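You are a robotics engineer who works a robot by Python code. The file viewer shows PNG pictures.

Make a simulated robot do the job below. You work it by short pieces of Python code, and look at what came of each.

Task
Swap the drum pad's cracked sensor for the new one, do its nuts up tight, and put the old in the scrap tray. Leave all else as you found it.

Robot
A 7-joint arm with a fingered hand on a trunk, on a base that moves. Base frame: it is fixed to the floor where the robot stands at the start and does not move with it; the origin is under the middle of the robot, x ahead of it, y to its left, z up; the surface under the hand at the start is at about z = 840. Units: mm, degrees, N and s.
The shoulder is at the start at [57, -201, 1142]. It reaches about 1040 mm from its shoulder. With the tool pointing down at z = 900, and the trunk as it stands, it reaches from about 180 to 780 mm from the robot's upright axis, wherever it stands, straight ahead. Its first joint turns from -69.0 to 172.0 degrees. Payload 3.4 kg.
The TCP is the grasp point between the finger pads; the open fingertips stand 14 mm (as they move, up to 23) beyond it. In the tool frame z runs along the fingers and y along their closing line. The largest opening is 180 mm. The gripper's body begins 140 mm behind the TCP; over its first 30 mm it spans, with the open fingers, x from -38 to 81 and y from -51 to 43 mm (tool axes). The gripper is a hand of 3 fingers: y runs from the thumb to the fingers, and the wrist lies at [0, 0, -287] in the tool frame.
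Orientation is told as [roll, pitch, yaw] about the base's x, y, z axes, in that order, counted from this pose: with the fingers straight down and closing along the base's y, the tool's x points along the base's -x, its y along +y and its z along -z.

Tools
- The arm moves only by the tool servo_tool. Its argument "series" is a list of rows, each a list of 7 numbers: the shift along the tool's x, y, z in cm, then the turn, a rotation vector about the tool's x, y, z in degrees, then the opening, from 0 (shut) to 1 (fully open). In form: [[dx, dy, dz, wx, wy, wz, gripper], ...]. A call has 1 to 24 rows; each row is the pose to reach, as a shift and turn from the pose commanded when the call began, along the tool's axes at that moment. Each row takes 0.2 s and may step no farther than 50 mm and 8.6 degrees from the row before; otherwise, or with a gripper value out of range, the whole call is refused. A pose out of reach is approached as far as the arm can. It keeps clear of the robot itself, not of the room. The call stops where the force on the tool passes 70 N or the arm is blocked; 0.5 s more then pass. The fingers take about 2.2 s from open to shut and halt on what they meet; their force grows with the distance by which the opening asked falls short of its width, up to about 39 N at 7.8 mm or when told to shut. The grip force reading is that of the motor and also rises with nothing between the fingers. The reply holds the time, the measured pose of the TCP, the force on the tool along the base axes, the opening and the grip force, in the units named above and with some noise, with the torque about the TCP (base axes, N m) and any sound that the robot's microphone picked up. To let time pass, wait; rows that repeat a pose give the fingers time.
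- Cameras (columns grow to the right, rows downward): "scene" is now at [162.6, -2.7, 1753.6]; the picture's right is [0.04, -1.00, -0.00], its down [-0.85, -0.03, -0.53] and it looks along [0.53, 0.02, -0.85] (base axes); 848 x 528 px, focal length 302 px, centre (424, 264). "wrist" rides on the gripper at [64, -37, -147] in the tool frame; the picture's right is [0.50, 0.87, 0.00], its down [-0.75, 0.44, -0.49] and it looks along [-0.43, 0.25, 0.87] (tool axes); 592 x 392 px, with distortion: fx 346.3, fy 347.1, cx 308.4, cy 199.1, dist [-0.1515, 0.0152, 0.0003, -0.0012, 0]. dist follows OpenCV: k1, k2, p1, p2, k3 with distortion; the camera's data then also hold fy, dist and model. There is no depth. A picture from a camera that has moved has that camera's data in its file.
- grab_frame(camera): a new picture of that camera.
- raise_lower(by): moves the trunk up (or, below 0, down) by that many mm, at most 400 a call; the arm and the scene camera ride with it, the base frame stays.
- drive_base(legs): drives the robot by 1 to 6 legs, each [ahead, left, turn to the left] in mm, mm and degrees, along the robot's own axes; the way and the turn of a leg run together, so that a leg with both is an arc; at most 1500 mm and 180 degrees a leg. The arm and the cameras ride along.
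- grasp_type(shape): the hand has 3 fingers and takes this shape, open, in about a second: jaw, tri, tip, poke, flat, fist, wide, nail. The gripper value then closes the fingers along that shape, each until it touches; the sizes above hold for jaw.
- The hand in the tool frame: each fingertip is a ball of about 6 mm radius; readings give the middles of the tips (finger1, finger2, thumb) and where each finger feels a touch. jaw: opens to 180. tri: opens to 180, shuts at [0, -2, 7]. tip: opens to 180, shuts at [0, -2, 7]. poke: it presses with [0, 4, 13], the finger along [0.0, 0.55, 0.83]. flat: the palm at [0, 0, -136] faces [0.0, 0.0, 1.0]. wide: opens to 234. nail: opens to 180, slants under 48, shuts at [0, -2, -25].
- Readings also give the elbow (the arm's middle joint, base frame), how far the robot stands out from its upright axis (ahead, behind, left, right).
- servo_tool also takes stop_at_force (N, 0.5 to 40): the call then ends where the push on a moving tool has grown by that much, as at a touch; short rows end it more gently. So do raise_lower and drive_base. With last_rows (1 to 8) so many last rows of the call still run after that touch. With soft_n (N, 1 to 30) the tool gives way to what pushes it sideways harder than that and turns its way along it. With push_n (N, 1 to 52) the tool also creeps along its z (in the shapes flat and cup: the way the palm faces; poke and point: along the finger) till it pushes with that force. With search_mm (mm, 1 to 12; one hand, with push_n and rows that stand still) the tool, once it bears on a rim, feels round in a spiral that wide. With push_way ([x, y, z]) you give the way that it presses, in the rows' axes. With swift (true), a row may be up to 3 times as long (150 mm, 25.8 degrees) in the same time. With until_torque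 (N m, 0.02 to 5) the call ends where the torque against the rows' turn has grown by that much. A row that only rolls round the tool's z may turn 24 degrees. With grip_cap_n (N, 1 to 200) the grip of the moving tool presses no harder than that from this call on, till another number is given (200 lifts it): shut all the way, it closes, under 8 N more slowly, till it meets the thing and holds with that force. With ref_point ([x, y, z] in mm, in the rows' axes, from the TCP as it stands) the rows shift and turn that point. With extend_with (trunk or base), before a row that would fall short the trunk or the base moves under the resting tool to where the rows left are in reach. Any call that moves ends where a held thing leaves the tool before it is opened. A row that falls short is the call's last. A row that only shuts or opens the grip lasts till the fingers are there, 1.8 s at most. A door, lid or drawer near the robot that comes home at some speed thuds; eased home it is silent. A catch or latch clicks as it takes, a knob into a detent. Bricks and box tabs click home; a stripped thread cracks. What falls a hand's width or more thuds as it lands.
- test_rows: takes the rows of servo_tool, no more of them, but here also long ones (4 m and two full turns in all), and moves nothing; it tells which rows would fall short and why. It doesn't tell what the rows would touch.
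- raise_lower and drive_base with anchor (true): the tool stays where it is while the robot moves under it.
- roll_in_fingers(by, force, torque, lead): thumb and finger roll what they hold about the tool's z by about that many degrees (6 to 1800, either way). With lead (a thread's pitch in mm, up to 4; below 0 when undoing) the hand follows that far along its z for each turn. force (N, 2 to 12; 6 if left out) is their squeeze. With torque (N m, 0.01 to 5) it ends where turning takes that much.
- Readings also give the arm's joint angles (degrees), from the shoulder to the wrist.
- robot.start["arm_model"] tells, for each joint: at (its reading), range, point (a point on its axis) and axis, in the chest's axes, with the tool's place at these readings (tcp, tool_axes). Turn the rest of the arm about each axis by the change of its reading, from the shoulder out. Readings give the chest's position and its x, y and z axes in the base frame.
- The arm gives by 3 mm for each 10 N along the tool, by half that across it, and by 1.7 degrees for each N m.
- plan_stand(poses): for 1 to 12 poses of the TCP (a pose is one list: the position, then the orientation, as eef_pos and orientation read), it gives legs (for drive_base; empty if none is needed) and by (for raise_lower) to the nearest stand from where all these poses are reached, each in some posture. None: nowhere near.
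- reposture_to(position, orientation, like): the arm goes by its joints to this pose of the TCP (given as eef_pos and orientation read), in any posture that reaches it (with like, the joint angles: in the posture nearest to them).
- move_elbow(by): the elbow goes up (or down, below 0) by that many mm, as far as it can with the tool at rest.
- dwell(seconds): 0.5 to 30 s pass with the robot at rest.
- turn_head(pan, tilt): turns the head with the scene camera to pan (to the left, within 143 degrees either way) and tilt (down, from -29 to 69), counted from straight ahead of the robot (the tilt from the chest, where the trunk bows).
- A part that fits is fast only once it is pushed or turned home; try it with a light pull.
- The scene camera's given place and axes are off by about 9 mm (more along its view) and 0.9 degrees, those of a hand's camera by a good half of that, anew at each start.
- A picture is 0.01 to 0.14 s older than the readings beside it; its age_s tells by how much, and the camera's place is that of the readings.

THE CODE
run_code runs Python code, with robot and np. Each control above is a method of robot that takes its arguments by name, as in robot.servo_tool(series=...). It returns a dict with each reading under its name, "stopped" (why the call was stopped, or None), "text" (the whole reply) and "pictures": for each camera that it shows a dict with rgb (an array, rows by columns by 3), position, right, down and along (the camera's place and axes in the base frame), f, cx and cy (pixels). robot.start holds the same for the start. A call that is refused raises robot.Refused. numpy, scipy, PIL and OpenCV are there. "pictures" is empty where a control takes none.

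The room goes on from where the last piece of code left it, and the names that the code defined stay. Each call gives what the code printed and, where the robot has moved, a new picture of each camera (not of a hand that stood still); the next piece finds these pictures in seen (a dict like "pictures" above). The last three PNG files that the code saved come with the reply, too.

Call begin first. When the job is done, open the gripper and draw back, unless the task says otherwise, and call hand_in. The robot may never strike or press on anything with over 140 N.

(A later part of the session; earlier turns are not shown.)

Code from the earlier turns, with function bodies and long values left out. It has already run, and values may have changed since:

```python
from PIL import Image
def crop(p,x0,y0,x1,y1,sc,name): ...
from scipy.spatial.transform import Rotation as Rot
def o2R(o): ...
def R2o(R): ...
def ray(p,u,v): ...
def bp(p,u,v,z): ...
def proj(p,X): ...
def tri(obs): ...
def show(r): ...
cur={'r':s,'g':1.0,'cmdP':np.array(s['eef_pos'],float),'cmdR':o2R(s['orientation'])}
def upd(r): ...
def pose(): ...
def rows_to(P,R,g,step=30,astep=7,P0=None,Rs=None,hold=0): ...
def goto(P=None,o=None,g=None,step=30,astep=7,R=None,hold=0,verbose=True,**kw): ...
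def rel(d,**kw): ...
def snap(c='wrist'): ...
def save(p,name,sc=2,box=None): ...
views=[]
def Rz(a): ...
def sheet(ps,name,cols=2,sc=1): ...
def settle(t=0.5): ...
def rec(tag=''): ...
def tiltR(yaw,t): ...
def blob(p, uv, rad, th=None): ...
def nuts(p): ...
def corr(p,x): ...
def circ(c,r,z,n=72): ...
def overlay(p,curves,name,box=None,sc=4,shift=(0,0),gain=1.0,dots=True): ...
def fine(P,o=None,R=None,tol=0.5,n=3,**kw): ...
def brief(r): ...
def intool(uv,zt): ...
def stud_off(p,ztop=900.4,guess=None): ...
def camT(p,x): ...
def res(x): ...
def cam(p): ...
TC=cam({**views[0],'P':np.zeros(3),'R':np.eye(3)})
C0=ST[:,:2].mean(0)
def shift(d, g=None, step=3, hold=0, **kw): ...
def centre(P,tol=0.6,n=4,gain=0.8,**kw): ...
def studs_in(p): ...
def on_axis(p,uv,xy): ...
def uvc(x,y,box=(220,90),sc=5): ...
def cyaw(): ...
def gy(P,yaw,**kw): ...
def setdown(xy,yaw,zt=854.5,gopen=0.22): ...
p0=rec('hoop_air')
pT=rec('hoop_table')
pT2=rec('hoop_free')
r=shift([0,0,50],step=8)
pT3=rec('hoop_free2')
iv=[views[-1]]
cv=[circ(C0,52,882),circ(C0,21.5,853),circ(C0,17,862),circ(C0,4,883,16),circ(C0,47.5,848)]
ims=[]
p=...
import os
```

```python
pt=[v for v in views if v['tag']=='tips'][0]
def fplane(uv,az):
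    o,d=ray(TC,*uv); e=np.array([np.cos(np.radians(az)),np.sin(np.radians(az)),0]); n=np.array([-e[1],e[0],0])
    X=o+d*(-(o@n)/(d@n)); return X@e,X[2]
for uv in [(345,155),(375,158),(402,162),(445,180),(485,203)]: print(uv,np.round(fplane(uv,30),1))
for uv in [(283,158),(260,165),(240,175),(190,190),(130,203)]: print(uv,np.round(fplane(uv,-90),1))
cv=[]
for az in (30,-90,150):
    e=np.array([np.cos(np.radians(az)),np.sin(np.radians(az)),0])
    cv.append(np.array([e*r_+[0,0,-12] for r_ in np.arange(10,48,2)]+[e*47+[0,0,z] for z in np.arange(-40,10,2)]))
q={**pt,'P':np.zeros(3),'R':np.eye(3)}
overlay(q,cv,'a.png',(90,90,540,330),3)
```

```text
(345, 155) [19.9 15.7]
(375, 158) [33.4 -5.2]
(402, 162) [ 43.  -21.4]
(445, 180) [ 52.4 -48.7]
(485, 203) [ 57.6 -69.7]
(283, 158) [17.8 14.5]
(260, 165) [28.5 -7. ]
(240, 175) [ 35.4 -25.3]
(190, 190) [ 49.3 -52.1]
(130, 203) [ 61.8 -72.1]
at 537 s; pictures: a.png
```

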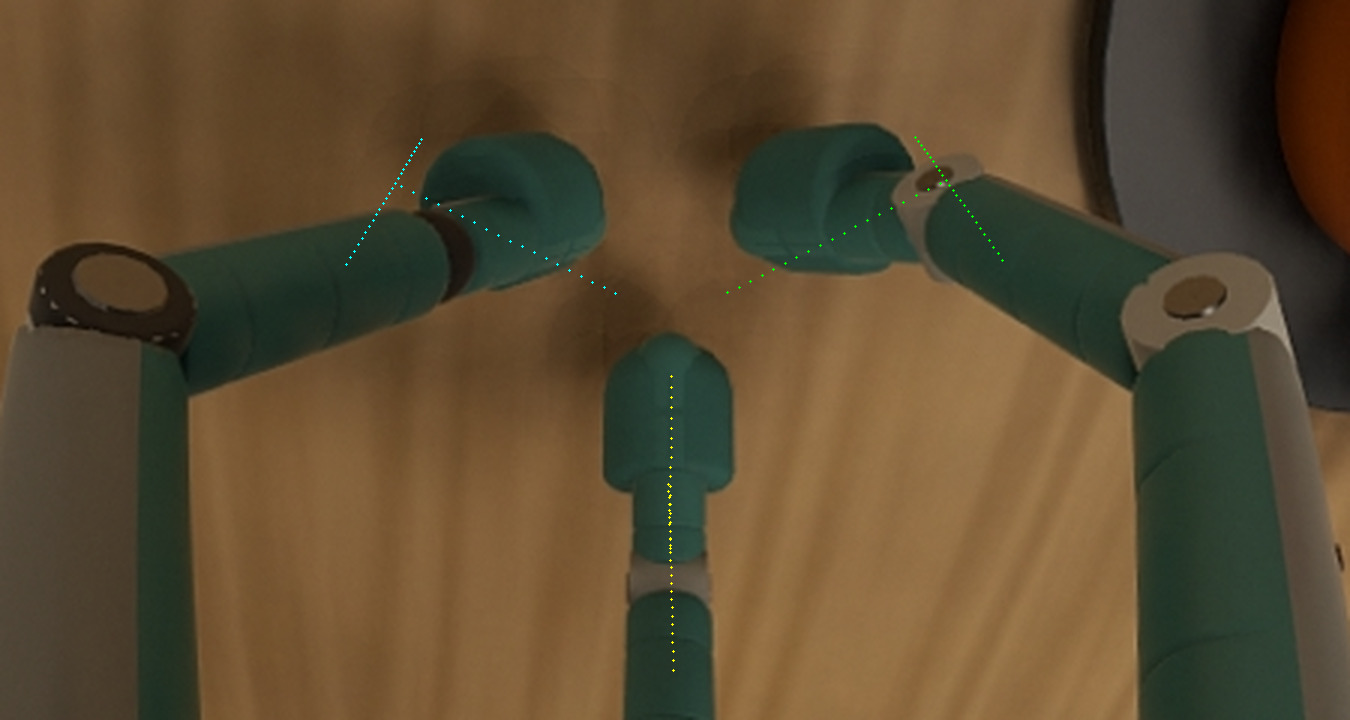

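```python
gy([C0[0],C0[1],925],117.6,g=0.16)
gy([528.3,-141.0,905],117.6,step=10)
p=rec('cone'); 
def conetop(p,xy,z):
    u=proj(cam(p),[*xy,z]); return u
overlay(p,[circ(C0,21.5,853),circ(C0,17,862),circ(C0,4,883,16)],'a.png',(230,80,400,250),6,gain=1.4); print(p['P'],studs_in(p))
```

```text
[ 528.1 -141.4  905.7] [(0, array([531.2, -64.8, 901. ])), (1, array([ 459.5, -175.7,  901. ])), (2, array([ 591.8, -181.3,  901. ]))]
at 544 s; pictures: scene, wrist, a.png
```

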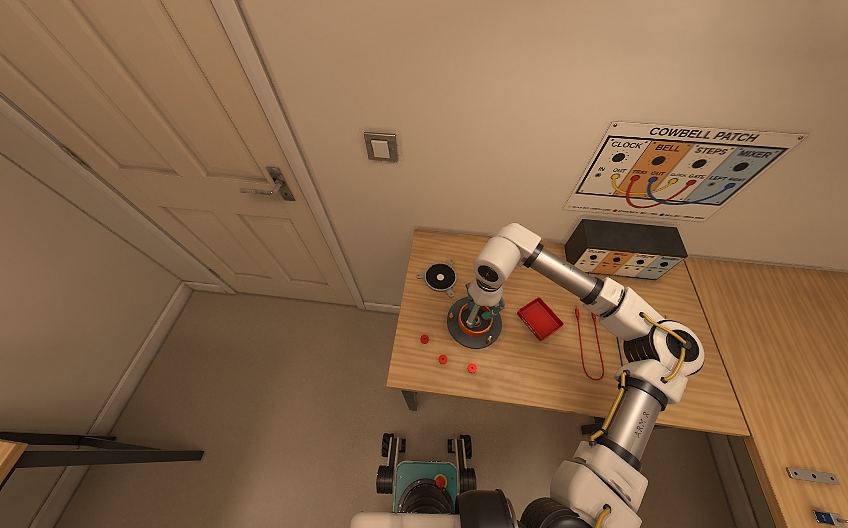

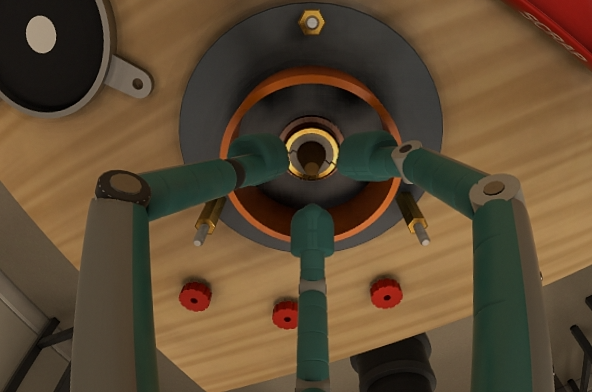

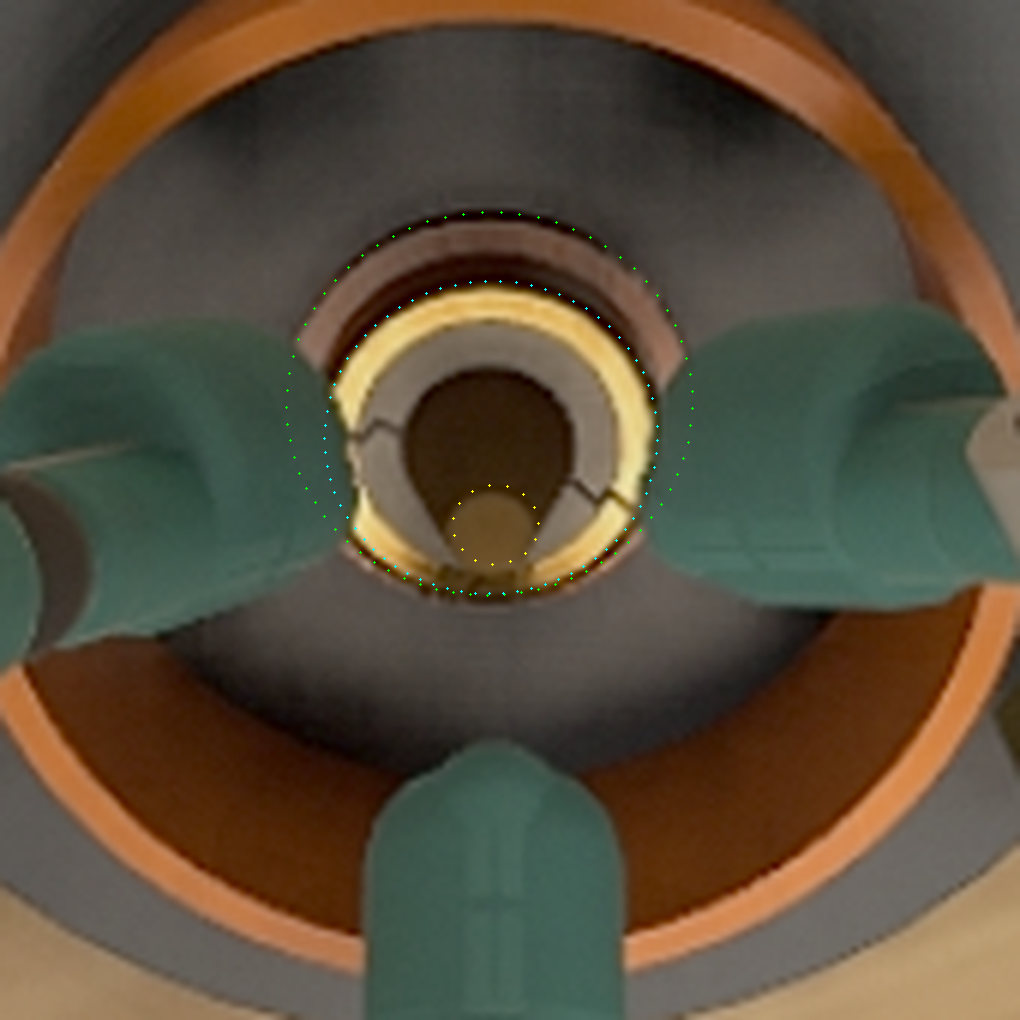

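```python
goto(g=0.13,verbose=False); settle()
r=shift(np.array([528,-141,878.0])-pose()[0],step=2,stop_at_force=2); brief(settle())
p1=rec('old_pre')
r=shift([0,0,0],g=0.0,hold=4,grip_cap_n=6); brief(settle())
p2=rec('old_grip')
r=shift([0,0,10],step=1.5,stop_at_force=5); brief(r); brief(settle())
p3=rec('old_lift')
def sheetc(ps,box,name,cols=2,sc=4,gain=1.3):
    x0,y0,x1,y1=box
    sheet([{'rgb':(255*(p['rgb'][y0:y1,x0:x1]/255.)**(1/gain)).astype(np.uint8)} for p in ps],name,cols,sc)
sheetc([p1,p2,p3],(240,100,390,240),'a.png',3,3.5)
```

```text
time 549.2; eef_pos [528.4, -142.7, 876.8]; orientation [0.1, 0.1, 117.7]; ft_force [0.9, 0.0, -1.1]; mean force [-0.15, 0.15, 0.07]; ft_torque [-0.02, -0.01, -0.01]; gripper_width 24.0; finger_force 0.0; fingertips [[16.3, 8.8, 6.8], [-15.8, 8.8, 7.3], [-0.4, -18.6, 6.6]]; 
time 551.8; eef_pos [528.4, -142.7, 876.9]; orientation [0.1, 0.1, 117.7]; ft_force [-0.2, 0.1, 0.4]; mean force [0.18, -0.17, 0.06]; ft_torque [-0.01, 0.03, 0.02]; gripper_width 11.5; finger_force 6.2; fingertips [[9.8, 6.7, 6.6], [-10.1, 5.9, 7.1], [0.2, -10.6, 7.7]]; touch [[6.4, 3.7, 7.8], [-6.3, 3.8, 7.3], [-0.6, -6.6, 8.1]]; 
time 554.1; eef_pos [528.2, -141.4, 888.3]; orientation [0.1, 0.1, 117.7]; ft_force [0.8, 0.5, 0.1]; ft_torque [-0.03, 0.01, -0.04]; gripper_width 11.4; finger_force 6.0; fingertips [[9.8, 6.7, 6.6], [-10.1, 5.9, 7.1], [0.2, -10.6, 7.7]]; touch [[6.0, 4.1, 7.7], [-5.9, 4.7, 7.9], [-0.6, -6.7, 8.0]]; 
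time 554.6; eef_pos [528.3, -141.4, 888.4]; orientation [0.1, 0.1, 117.7]; ft_force [0.2, 0.8, 0.2]; mean force [-0.36, -0.09, 0.04]; ft_torque [-0.02, 0.01, -0.01]; gripper_width 11.4; finger_force 5.9; fingertips [[9.8, 6.7, 6.6], [-10.1, 5.9, 7.1], [0.2, -10.6, 7.7]]; touch [[5.9, 4.2, 7.6], [-5.8, 4.3, 8.0], [0.4, -6.3, 7.6]];
at 555 s; pictures: scene, wrist, a.png
```

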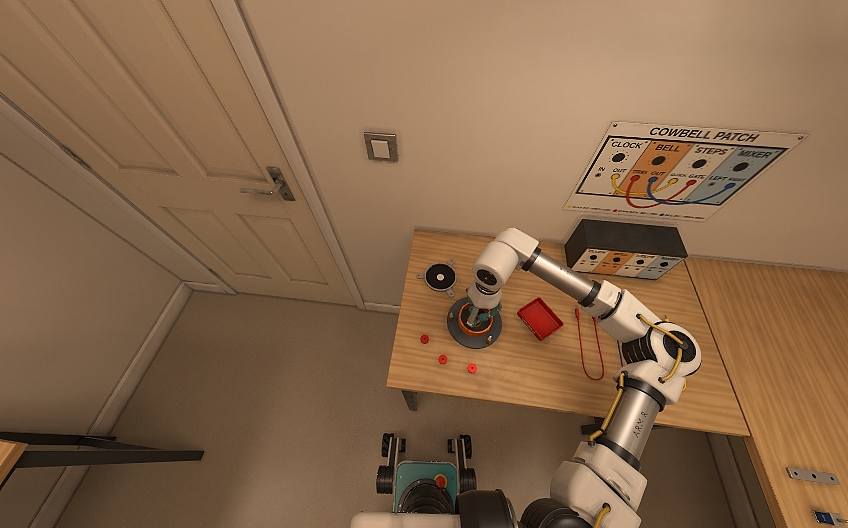

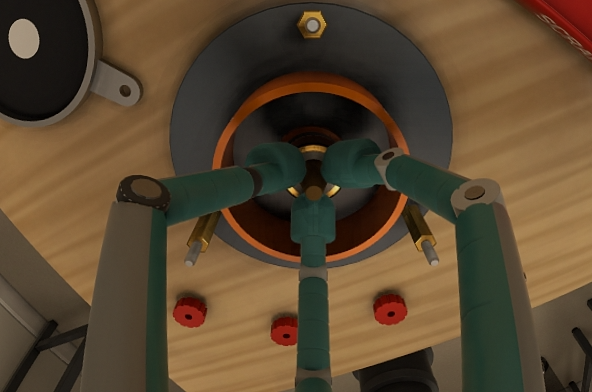

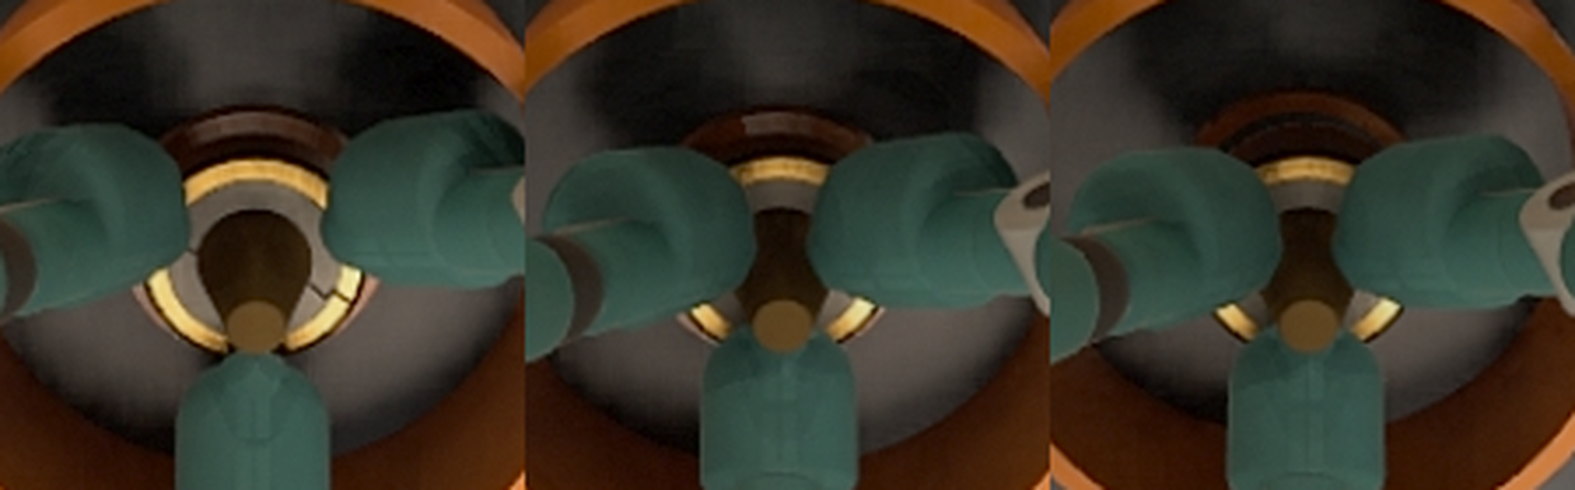

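```python
r=shift([0,0,65],step=8); settle()
cs=[bp(cam(views[5]),(x-769.6)/1.3,y/1.3,865) for x,y in [(1325,291),(1437,335),(1378,432),(1270,420)]]
print(np.array(cs)); TR=np.mean(cs,0); print(TR)
gy([TR[0],TR[1],950],117.6,step=20)
p=rec('tray'); overlay(p,[np.array(cs),[TR[0],TR[1],842]],'a.png',sc=2)
```

```text
[[ 561.76 -260.62  865.  ]
 [ 609.59 -355.21  865.  ]
 [ 525.13 -423.32  865.  ]
 [ 463.16 -341.43  865.  ]]
[ 539.91 -345.15  865.  ]
at 562 s; pictures: scene, wrist, a.png
```

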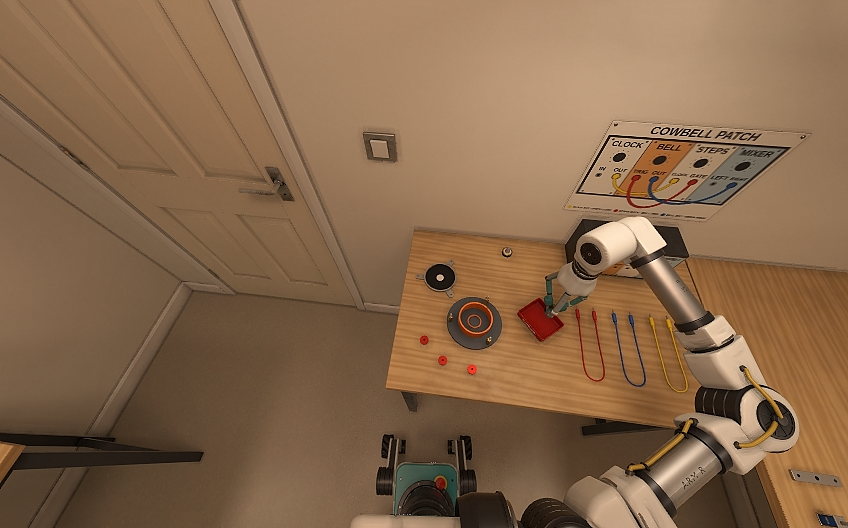

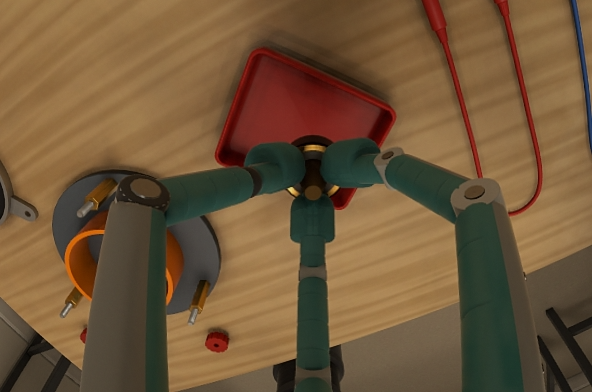

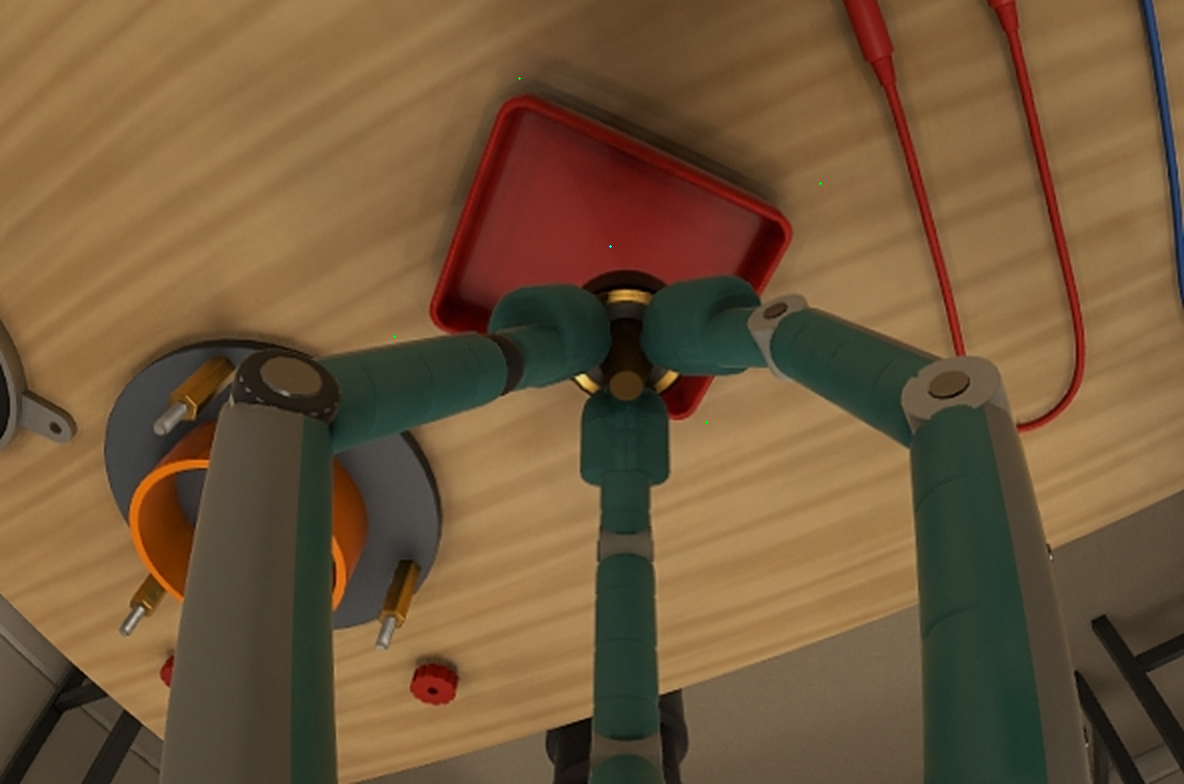

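```python
gy([TR[0],TR[1],885],117.6,step=15)
r=shift([0,0,-22],step=1.5,stop_at_force=1.5); brief(r)
r=shift([0,0,0.5],g=0.16,hold=3); brief(settle())
r=shift([0,0,75],step=8); settle()
p=rec('tray2')
gy([C0[0],C0[1],950],117.6,g=0.5)
gy([C0[0],C0[1],920],117.6)
p2=rec('seat'); save(p,'a.png',2)
overlay(p2,[circ(C0,21.5,853),circ(C0,18.3,853)],'b.png',(240,70,380,210),7,gain=1.4)
```

```text
STOP stopped in row 12: the force on the tool changed by as much as was asked; the commanded pose now lies on the row's line, as far along as the tool got
stopped stopped in row 12: the force on the tool changed by as much as was asked; the commanded pose now lies on the row's line, as far along as the tool got; time 566.5; eef_pos [541.4, -344.4, 872.5]; orientation [-0.3, -0.1, 117.8]; ft_force [-0.6, -0.6, 0.1]; ft_torque [0.02, -0.03, 0.01]; gripper_width 11.7; finger_force 6.4; fingertips [[11.0, 5.3, 7.6], [-9.7, 4.9, 7.6], [0.2, -10.6, 7.7]]; touch [[6.0, 2.9, 8.6], [-5.7, 2.5, 8.1], [-0.3, -6.9, 8.1]]; 
time 568.8; eef_pos [541.4, -344.4, 872.7]; orientation [-0.3, -0.1, 117.8]; ft_force [-0.3, 0.1, -0.2]; mean force [-0.13, 0.12, 0.41]; ft_torque [0.04, -0.01, -0.04]; gripper_width 29.9; finger_force 0.1; fingertips [[16.9, 9.9, 6.7], [-17.6, 9.9, 7.0], [-0.5, -20.2, 6.3]];
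at 577 s; pictures: scene, wrist, a.png, b.png
```

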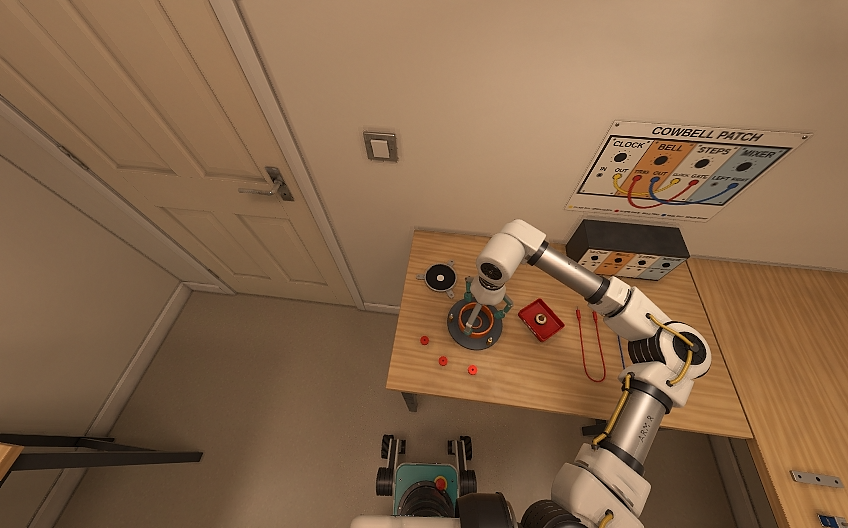

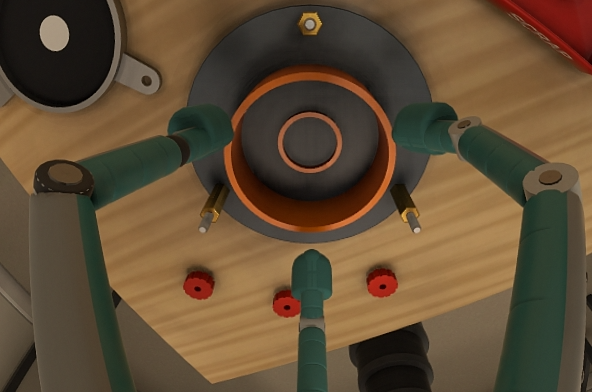

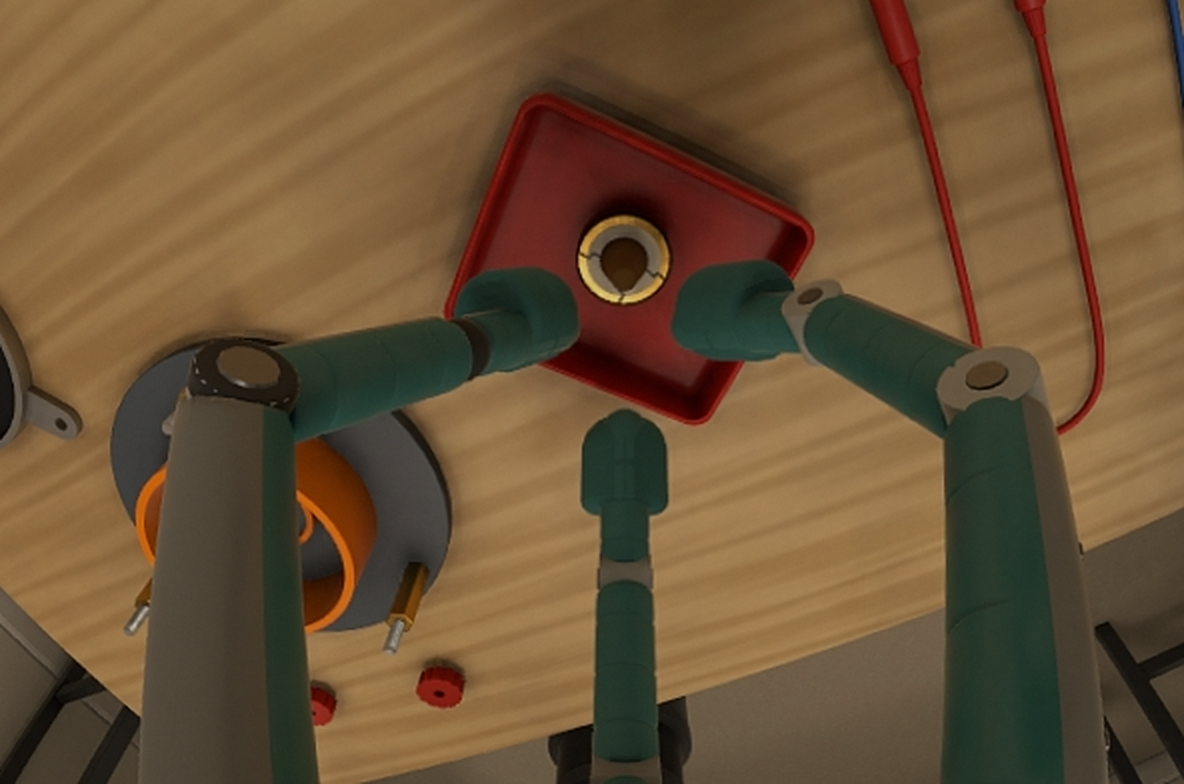

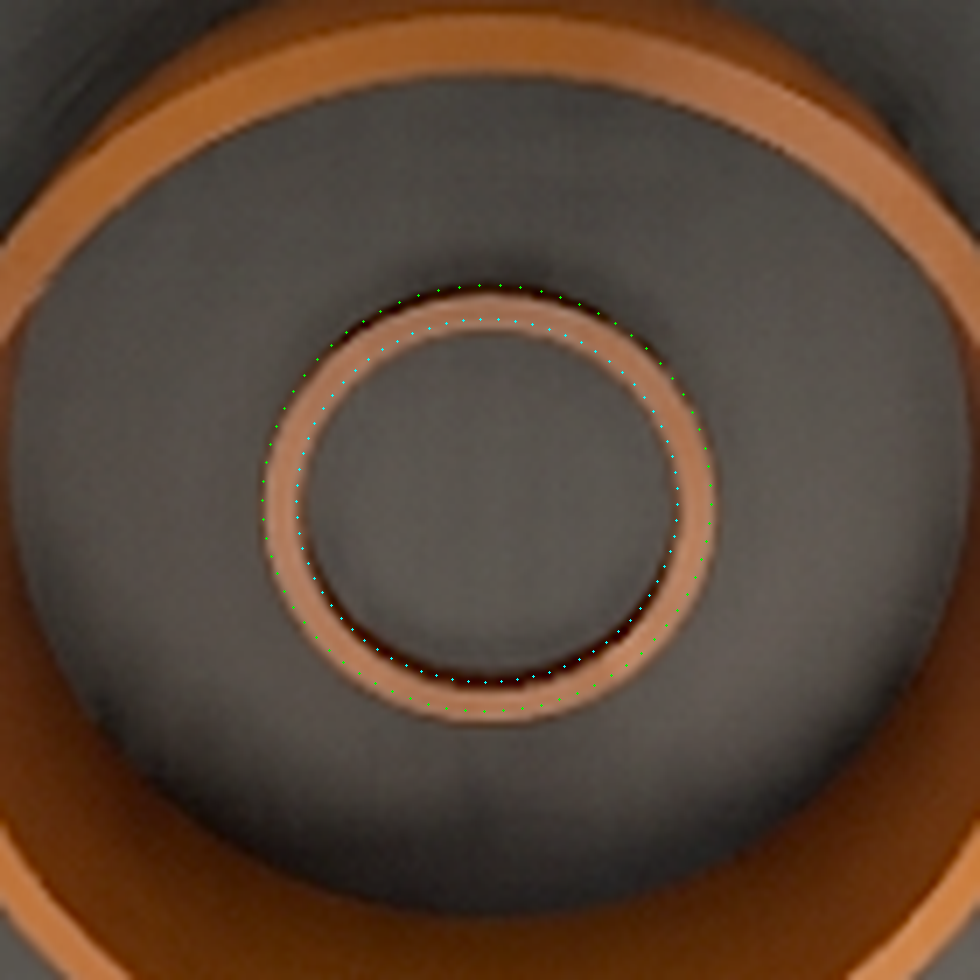

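```python
pn=[v for v in views if v['tag']=='new'][0]; q=cam(pn)
for uv in [(107,165),(280,263),(459,358)]: print('edge',bp(q,*uv,840))
print('new',bp(q,235+442/12,160+450/12,854),bp(q,235+412/12,160+610/12,875))
Sx=seen['scene']; save(Sx,'a.png',5,(340,120,600,340))
for uv in [(366,309),(385,310),(400,312),(195,288),(235,293)]: print('floor',bp(Sx,*uv,0))
for uv in [(416,228),(560,243)]: print('table',bp(Sx,*uv,840))
print(cur['r']['stands out'],cur['r']['eef_pos'])
```

```text
edge [ 841.29 -418.03  840.  ]
edge [ 860.58 -228.64  840.  ]
edge [893.18  58.66 840.  ]
new [ 788.91 -272.76  854.  ] [ 789.83 -272.54  875.  ]
floor [922.08 388.33   0.  ]
floor [919.4  270.03   0.  ]
floor [909.3  176.37   0.  ]
floor [1030.66 1513.82    0.  ]
floor [1003.79 1241.53    0.  ]
table [897.7   54.82 840.  ]
table [ 845.21 -471.5   840.  ]
[634.0, 255.0, 238.0, 529.0] [528.0, -142.9, 919.2]
at 577 s; pictures: a.png
```

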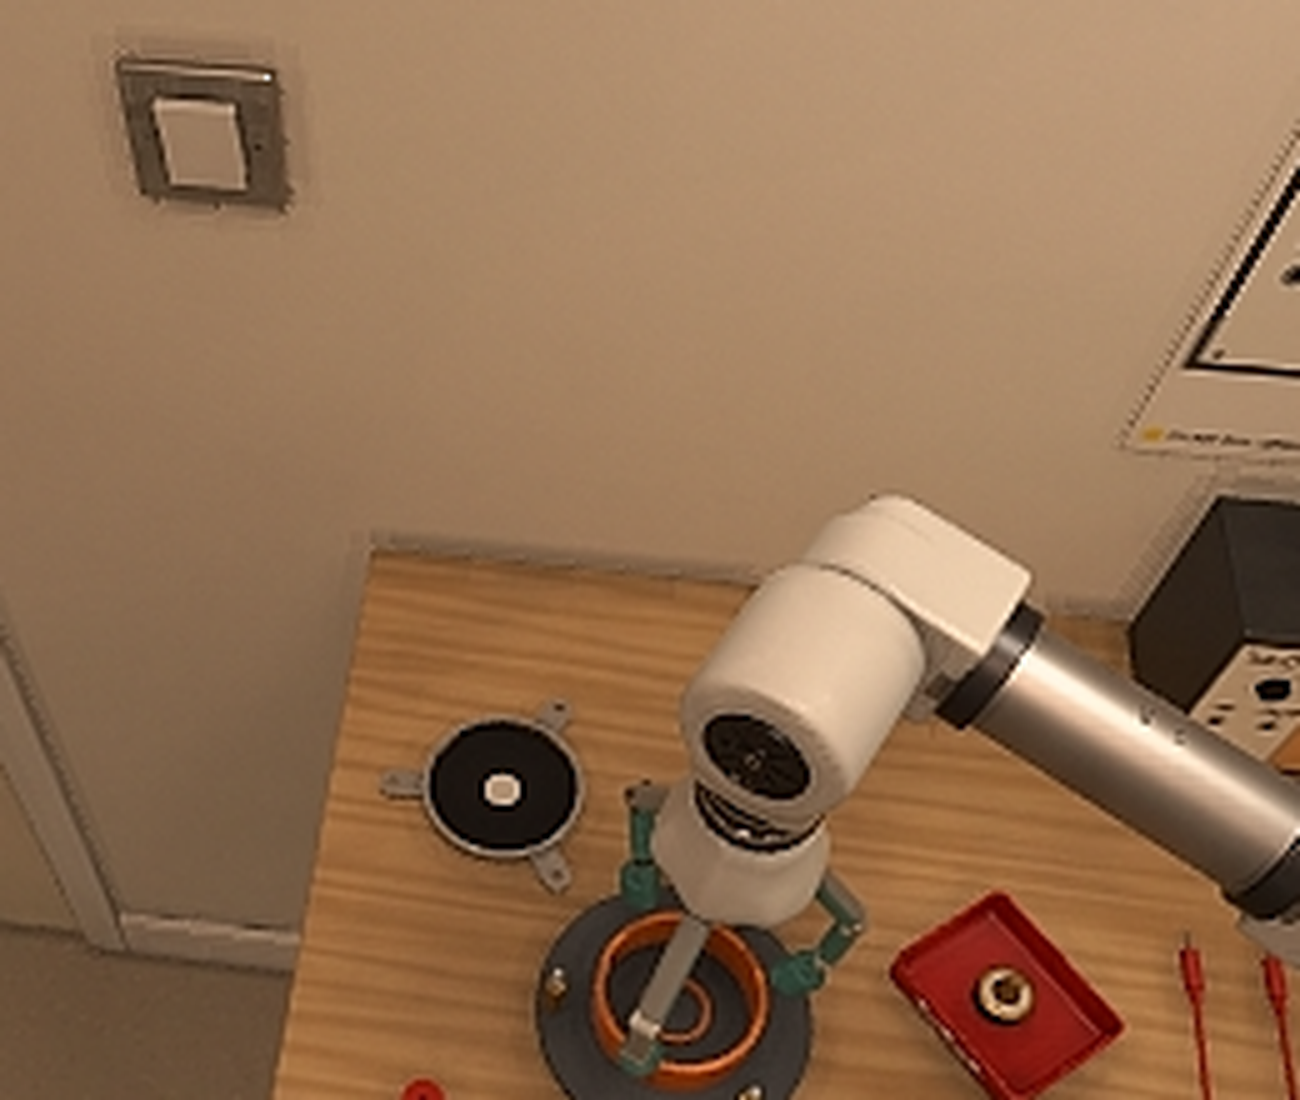

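```python
gy([C0[0],C0[1],950],117.6,g=0.16)
gy([680,-260,950],25); print(cur['r']['stands out'],cur['r']['joint angles'])
gy([730,-272,930],25); print(cur['r']['stands out'],cur['r']['joint angles'],cur['r']['eef_pos'])
p=rec('new2'); save(p,'a.png',2)
```

```text
[754.0, 255.0, 238.0, 506.0] [106.8, 41.1, -85.9, 64.9, -88.7, 101.3, 89.2]
[789.0, 255.0, 238.0, 469.0] [104.8, 35.1, -86.8, 50.9, -90.7, 98.5, 80.9] [727.7, -273.8, 927.1]
at 585 s; pictures: scene, wrist, a.png
```

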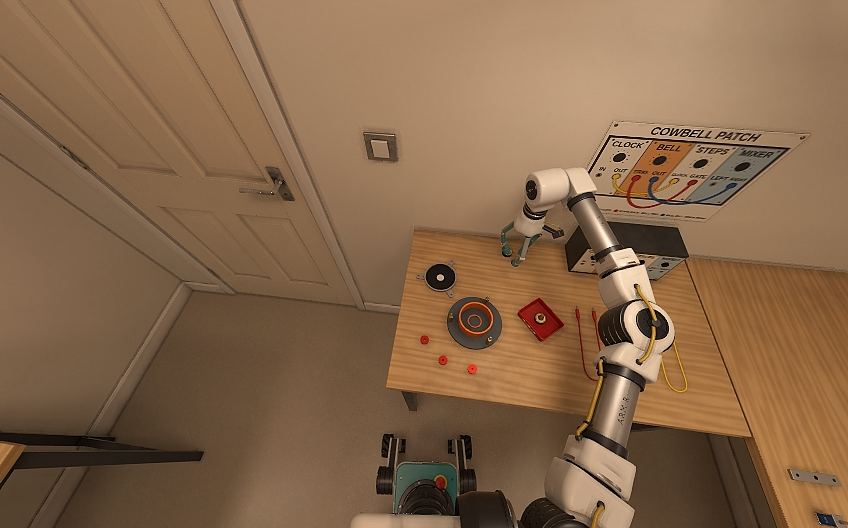

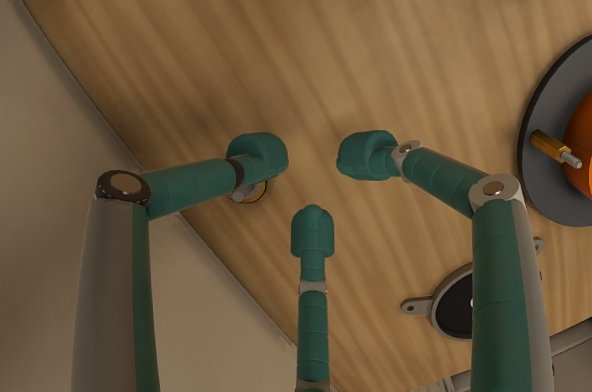

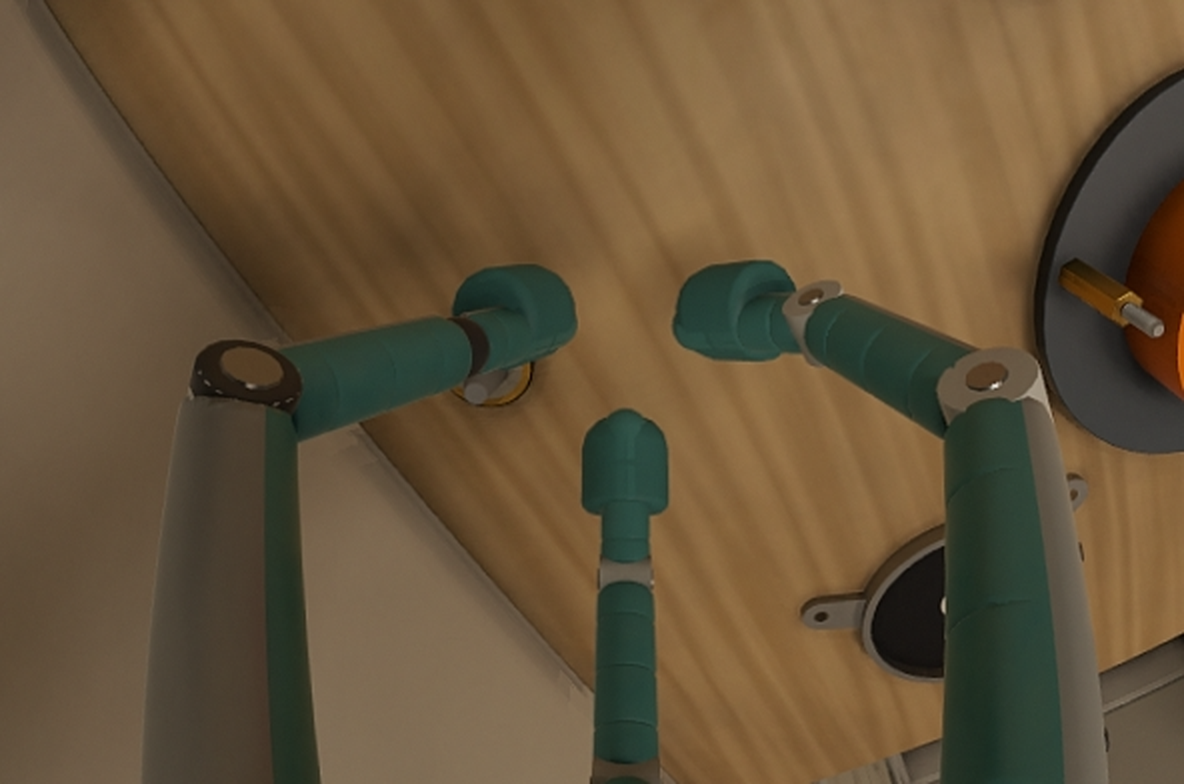

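```python
Rt=Rot.from_euler('y',-6,degrees=True).as_matrix()@o2R([0,0,25])
NS=np.array([789.0,-272.7])
def at(z): # TCP so that the tool axis passes through the grip point on the cone
    G=np.array([NS[0],NS[1],863.0]); t=(z-863.0)/(-Rt[2,2]); return G-Rt[:,2]*t
r=goto([750,-272,915],R=Rt,step=10,astep=2); settle(); print(cur['r']['stands out'])
r=goto(at(905),R=Rt,step=5,stop_at_force=4); settle(); print(cur['r']['stands out'],at(905))
p=rec('new3')
overlay(p,[circ(NS,17,854),circ(NS,4,875,16)],'a.png',(230,80,400,250),6,gain=1.4)
```

```text
{'stopped': None, 'time': 585.8, 'eef_pos': [752.0, -270.3, 914.9], 'orientation': [-2.2, -5.4, 25.0], 'ft_force': [-0.6, 0.0, -0.1], 'ft_torque': [-0.02, 0.0, 0.01], 'gripper_width': 28.8, 'finger_force': 0.1}
[792.0, 255.0, 238.0, 476.0]
{'stopped': None, 'time': 588.4, 'eef_pos': [784.6, -273.4, 906.7], 'orientation': [-2.7, -5.5, 25.0], 'ft_force': [0.5, 0.0, 0.2], 'ft_torque': [-0.02, 0.0, 0.0], 'gripper_width': 28.8, 'finger_force': 0.1}
[824.0, 255.0, 238.0, 441.0] [ 784.59 -272.7   905.  ]
at 589 s; pictures: scene, wrist, a.png
```

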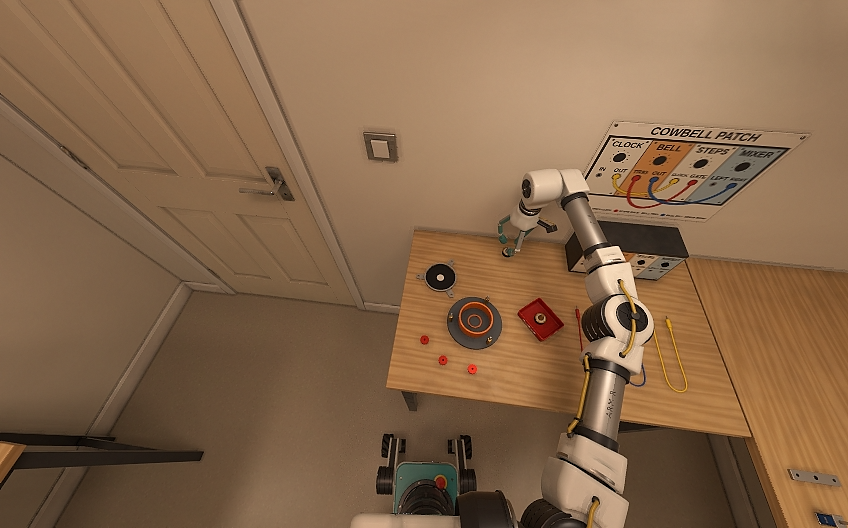

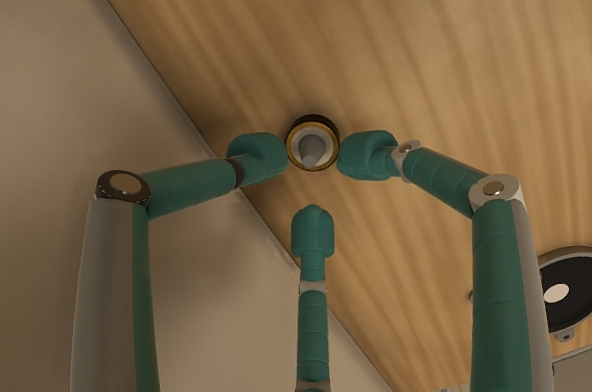

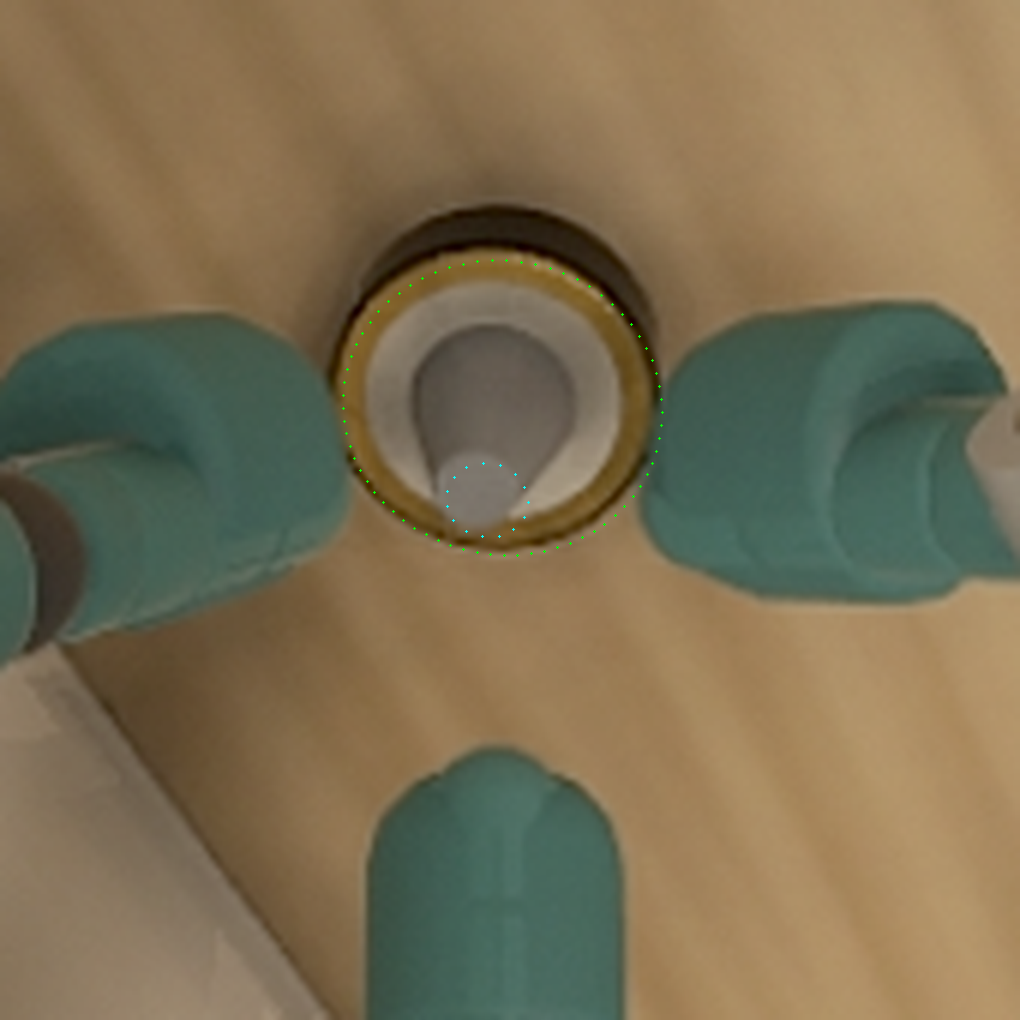

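```python
NS=bp(cam(p),*uvc(494,398,(230,80),6),854)[:2]; print(NS)
r=shift(at(872)-pose()[0],step=2.5,stop_at_force=2); brief(settle())
print(centre(at(871),tol=1.2,stop_at_force=2),at(871),cur['r']['stands out'])
p1=rec()
r=shift([0,0,0],g=0.0,hold=4,grip_cap_n=6); brief(settle())
p2=rec()
r=shift([-3,0,20],step=3,stop_at_force=4); brief(settle())
p3=rec(); sheetc([p1,p2,p3],(240,100,390,240),'a.png',3,3.5)
```

```text
[ 788.69 -274.53]
time 593.4; eef_pos [789.2, -273.0, 870.6]; orientation [-2.7, -5.5, 25.0]; ft_force [-0.5, -0.7, 0.2]; mean force [-0.1, 0.08, 0.04]; ft_torque [0.02, -0.05, -0.02]; gripper_width 28.8; finger_force 0.0; fingertips [[18.3, 9.7, 7.4], [-18.2, 10.3, 6.6], [0.2, -21.1, 8.0]]; 
[ 787.2 -274.3  870.7] [ 787.85 -274.53  871.  ] [827.0, 255.0, 238.0, 441.0]
time 598.5; eef_pos [788.3, -276.4, 871.2]; orientation [-2.7, -5.5, 25.0]; ft_force [-0.1, -0.9, 0.0]; mean force [0.02, -0.12, 0.58]; ft_torque [0.0, 0.0, -0.01]; gripper_width 9.3; finger_force 6.5; fingertips [[9.0, 4.9, 6.0], [-12.3, 7.0, 7.0], [0.7, -6.9, 7.7]]; touch [[3.8, 4.2, 7.6], [-8.7, 6.0, 7.1], [-0.5, -2.4, 6.7]]; 
time 601.5; eef_pos [784.0, -275.3, 890.8]; orientation [-2.7, -5.5, 25.0]; ft_force [-0.7, 0.2, -0.2]; mean force [-0.09, -0.28, -0.05]; ft_torque [0.0, 0.0, -0.01]; gripper_width 8.7; finger_force 5.5; fingertips [[7.9, 4.7, 7.1], [-12.3, 7.0, 7.0], [0.7, -6.9, 7.7]]; touch [[3.6, 4.9, 8.1], [-8.0, 6.6, 7.0], [-1.6, -1.6, 8.2]];
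at 602 s; pictures: scene, wrist, a.png
```

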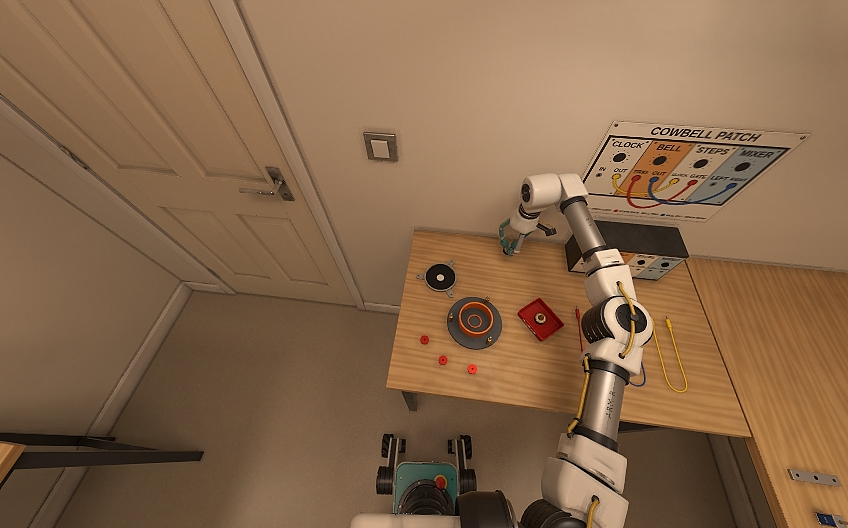

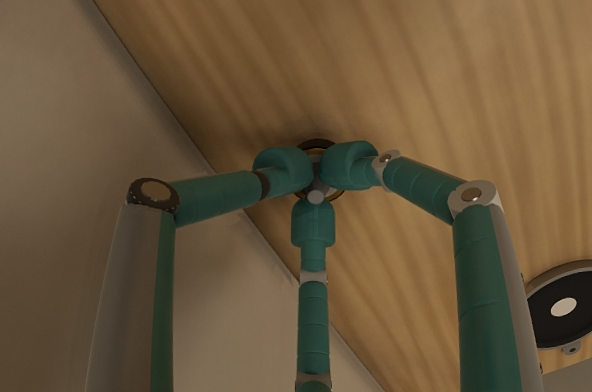

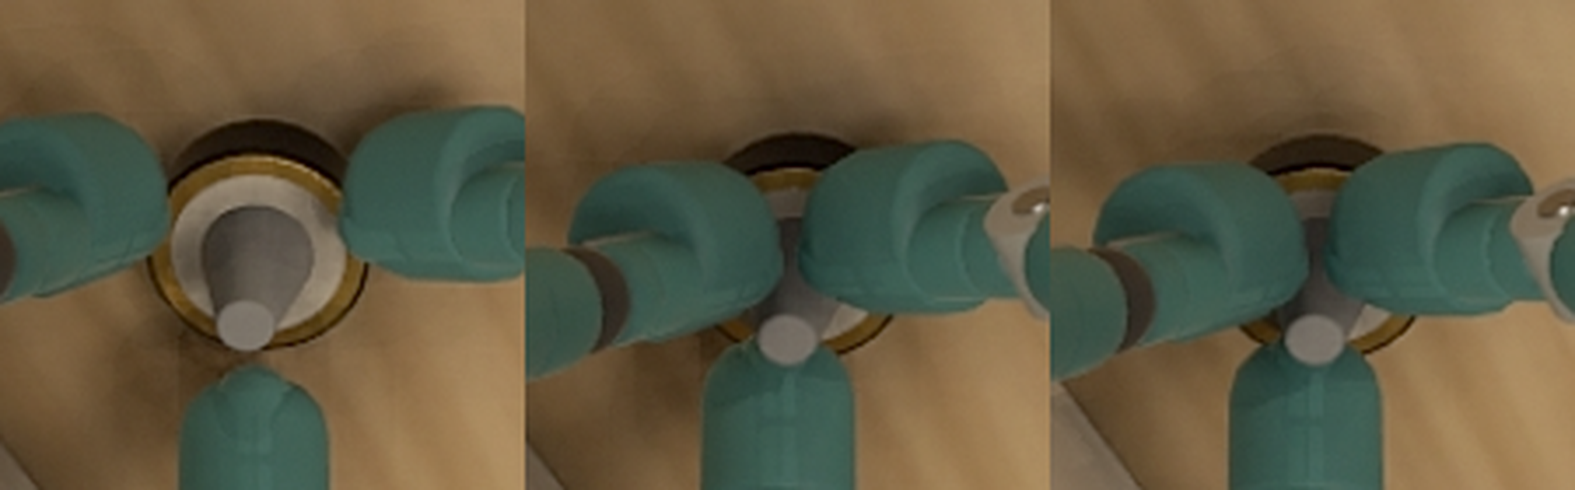

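```python
r=goto([685,-235,892],R=Rt,step=12); settle()
r=shift([0,0,-13],step=4); settle()
r=shift([0,0,-14],step=1.2,stop_at_force=1.5); brief(r)
r=shift([0,0,0],g=0.18,hold=3); brief(settle())
r=shift([-3,0,35],step=6); settle()
gy([685,-235,905],117.6,step=10)
p=rec('new4'); NS=np.array([686.,-235])
overlay(p,[circ(NS,17,854),circ(NS,4,875,16)],'a.png',(230,80,400,250),6,gain=1.4)
```

```text
{'stopped': None, 'time': 604.2, 'eef_pos': [684.3, -233.3, 893.1], 'orientation': [-2.3, -5.5, 25.0], 'ft_force': [0.7, -0.1, 0.3], 'ft_torque': [-0.01, -0.03, 0.0], 'gripper_width': 8.7, 'finger_force': 5.8}
STOP stopped in row 10: the force on the tool changed by as much as was asked; the commanded pose now lies on the row's line, as far along as the tool got
stopped stopped in row 10: the force on the tool changed by as much as was asked; the commanded pose now lies on the row's line, as far along as the tool got; time 609.1; eef_pos [685.4, -234.6, 871.2]; orientation [-2.3, -5.3, 24.9]; ft_force [0.5, -0.1, 2.3]; ft_torque [0.02, -0.02, -0.01]; gripper_width 6.8; finger_force 6.0; fingertips [[7.4, 6.8, 6.6], [-12.3, 7.0, 7.0], [0.7, -6.9, 7.7]]; touch [[4.6, 4.5, 8.6], [-8.3, 6.2, 6.7], [-0.3, -2.4, 8.2]]; 
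time 611.4; eef_pos [685.4, -234.7, 871.0]; orientation [-2.3, -5.3, 24.9]; ft_force [0.2, 0.1, -0.5]; mean force [0.52, -0.22, -0.41]; ft_torque [0.0, 0.0, -0.02]; gripper_width 33.2; finger_force 0.0; fingertips [[18.4, 10.5, 6.0], [-19.8, 11.3, 7.4], [-1.3, -22.2, 7.3]];
at 618 s; pictures: scene, wrist, a.png
```

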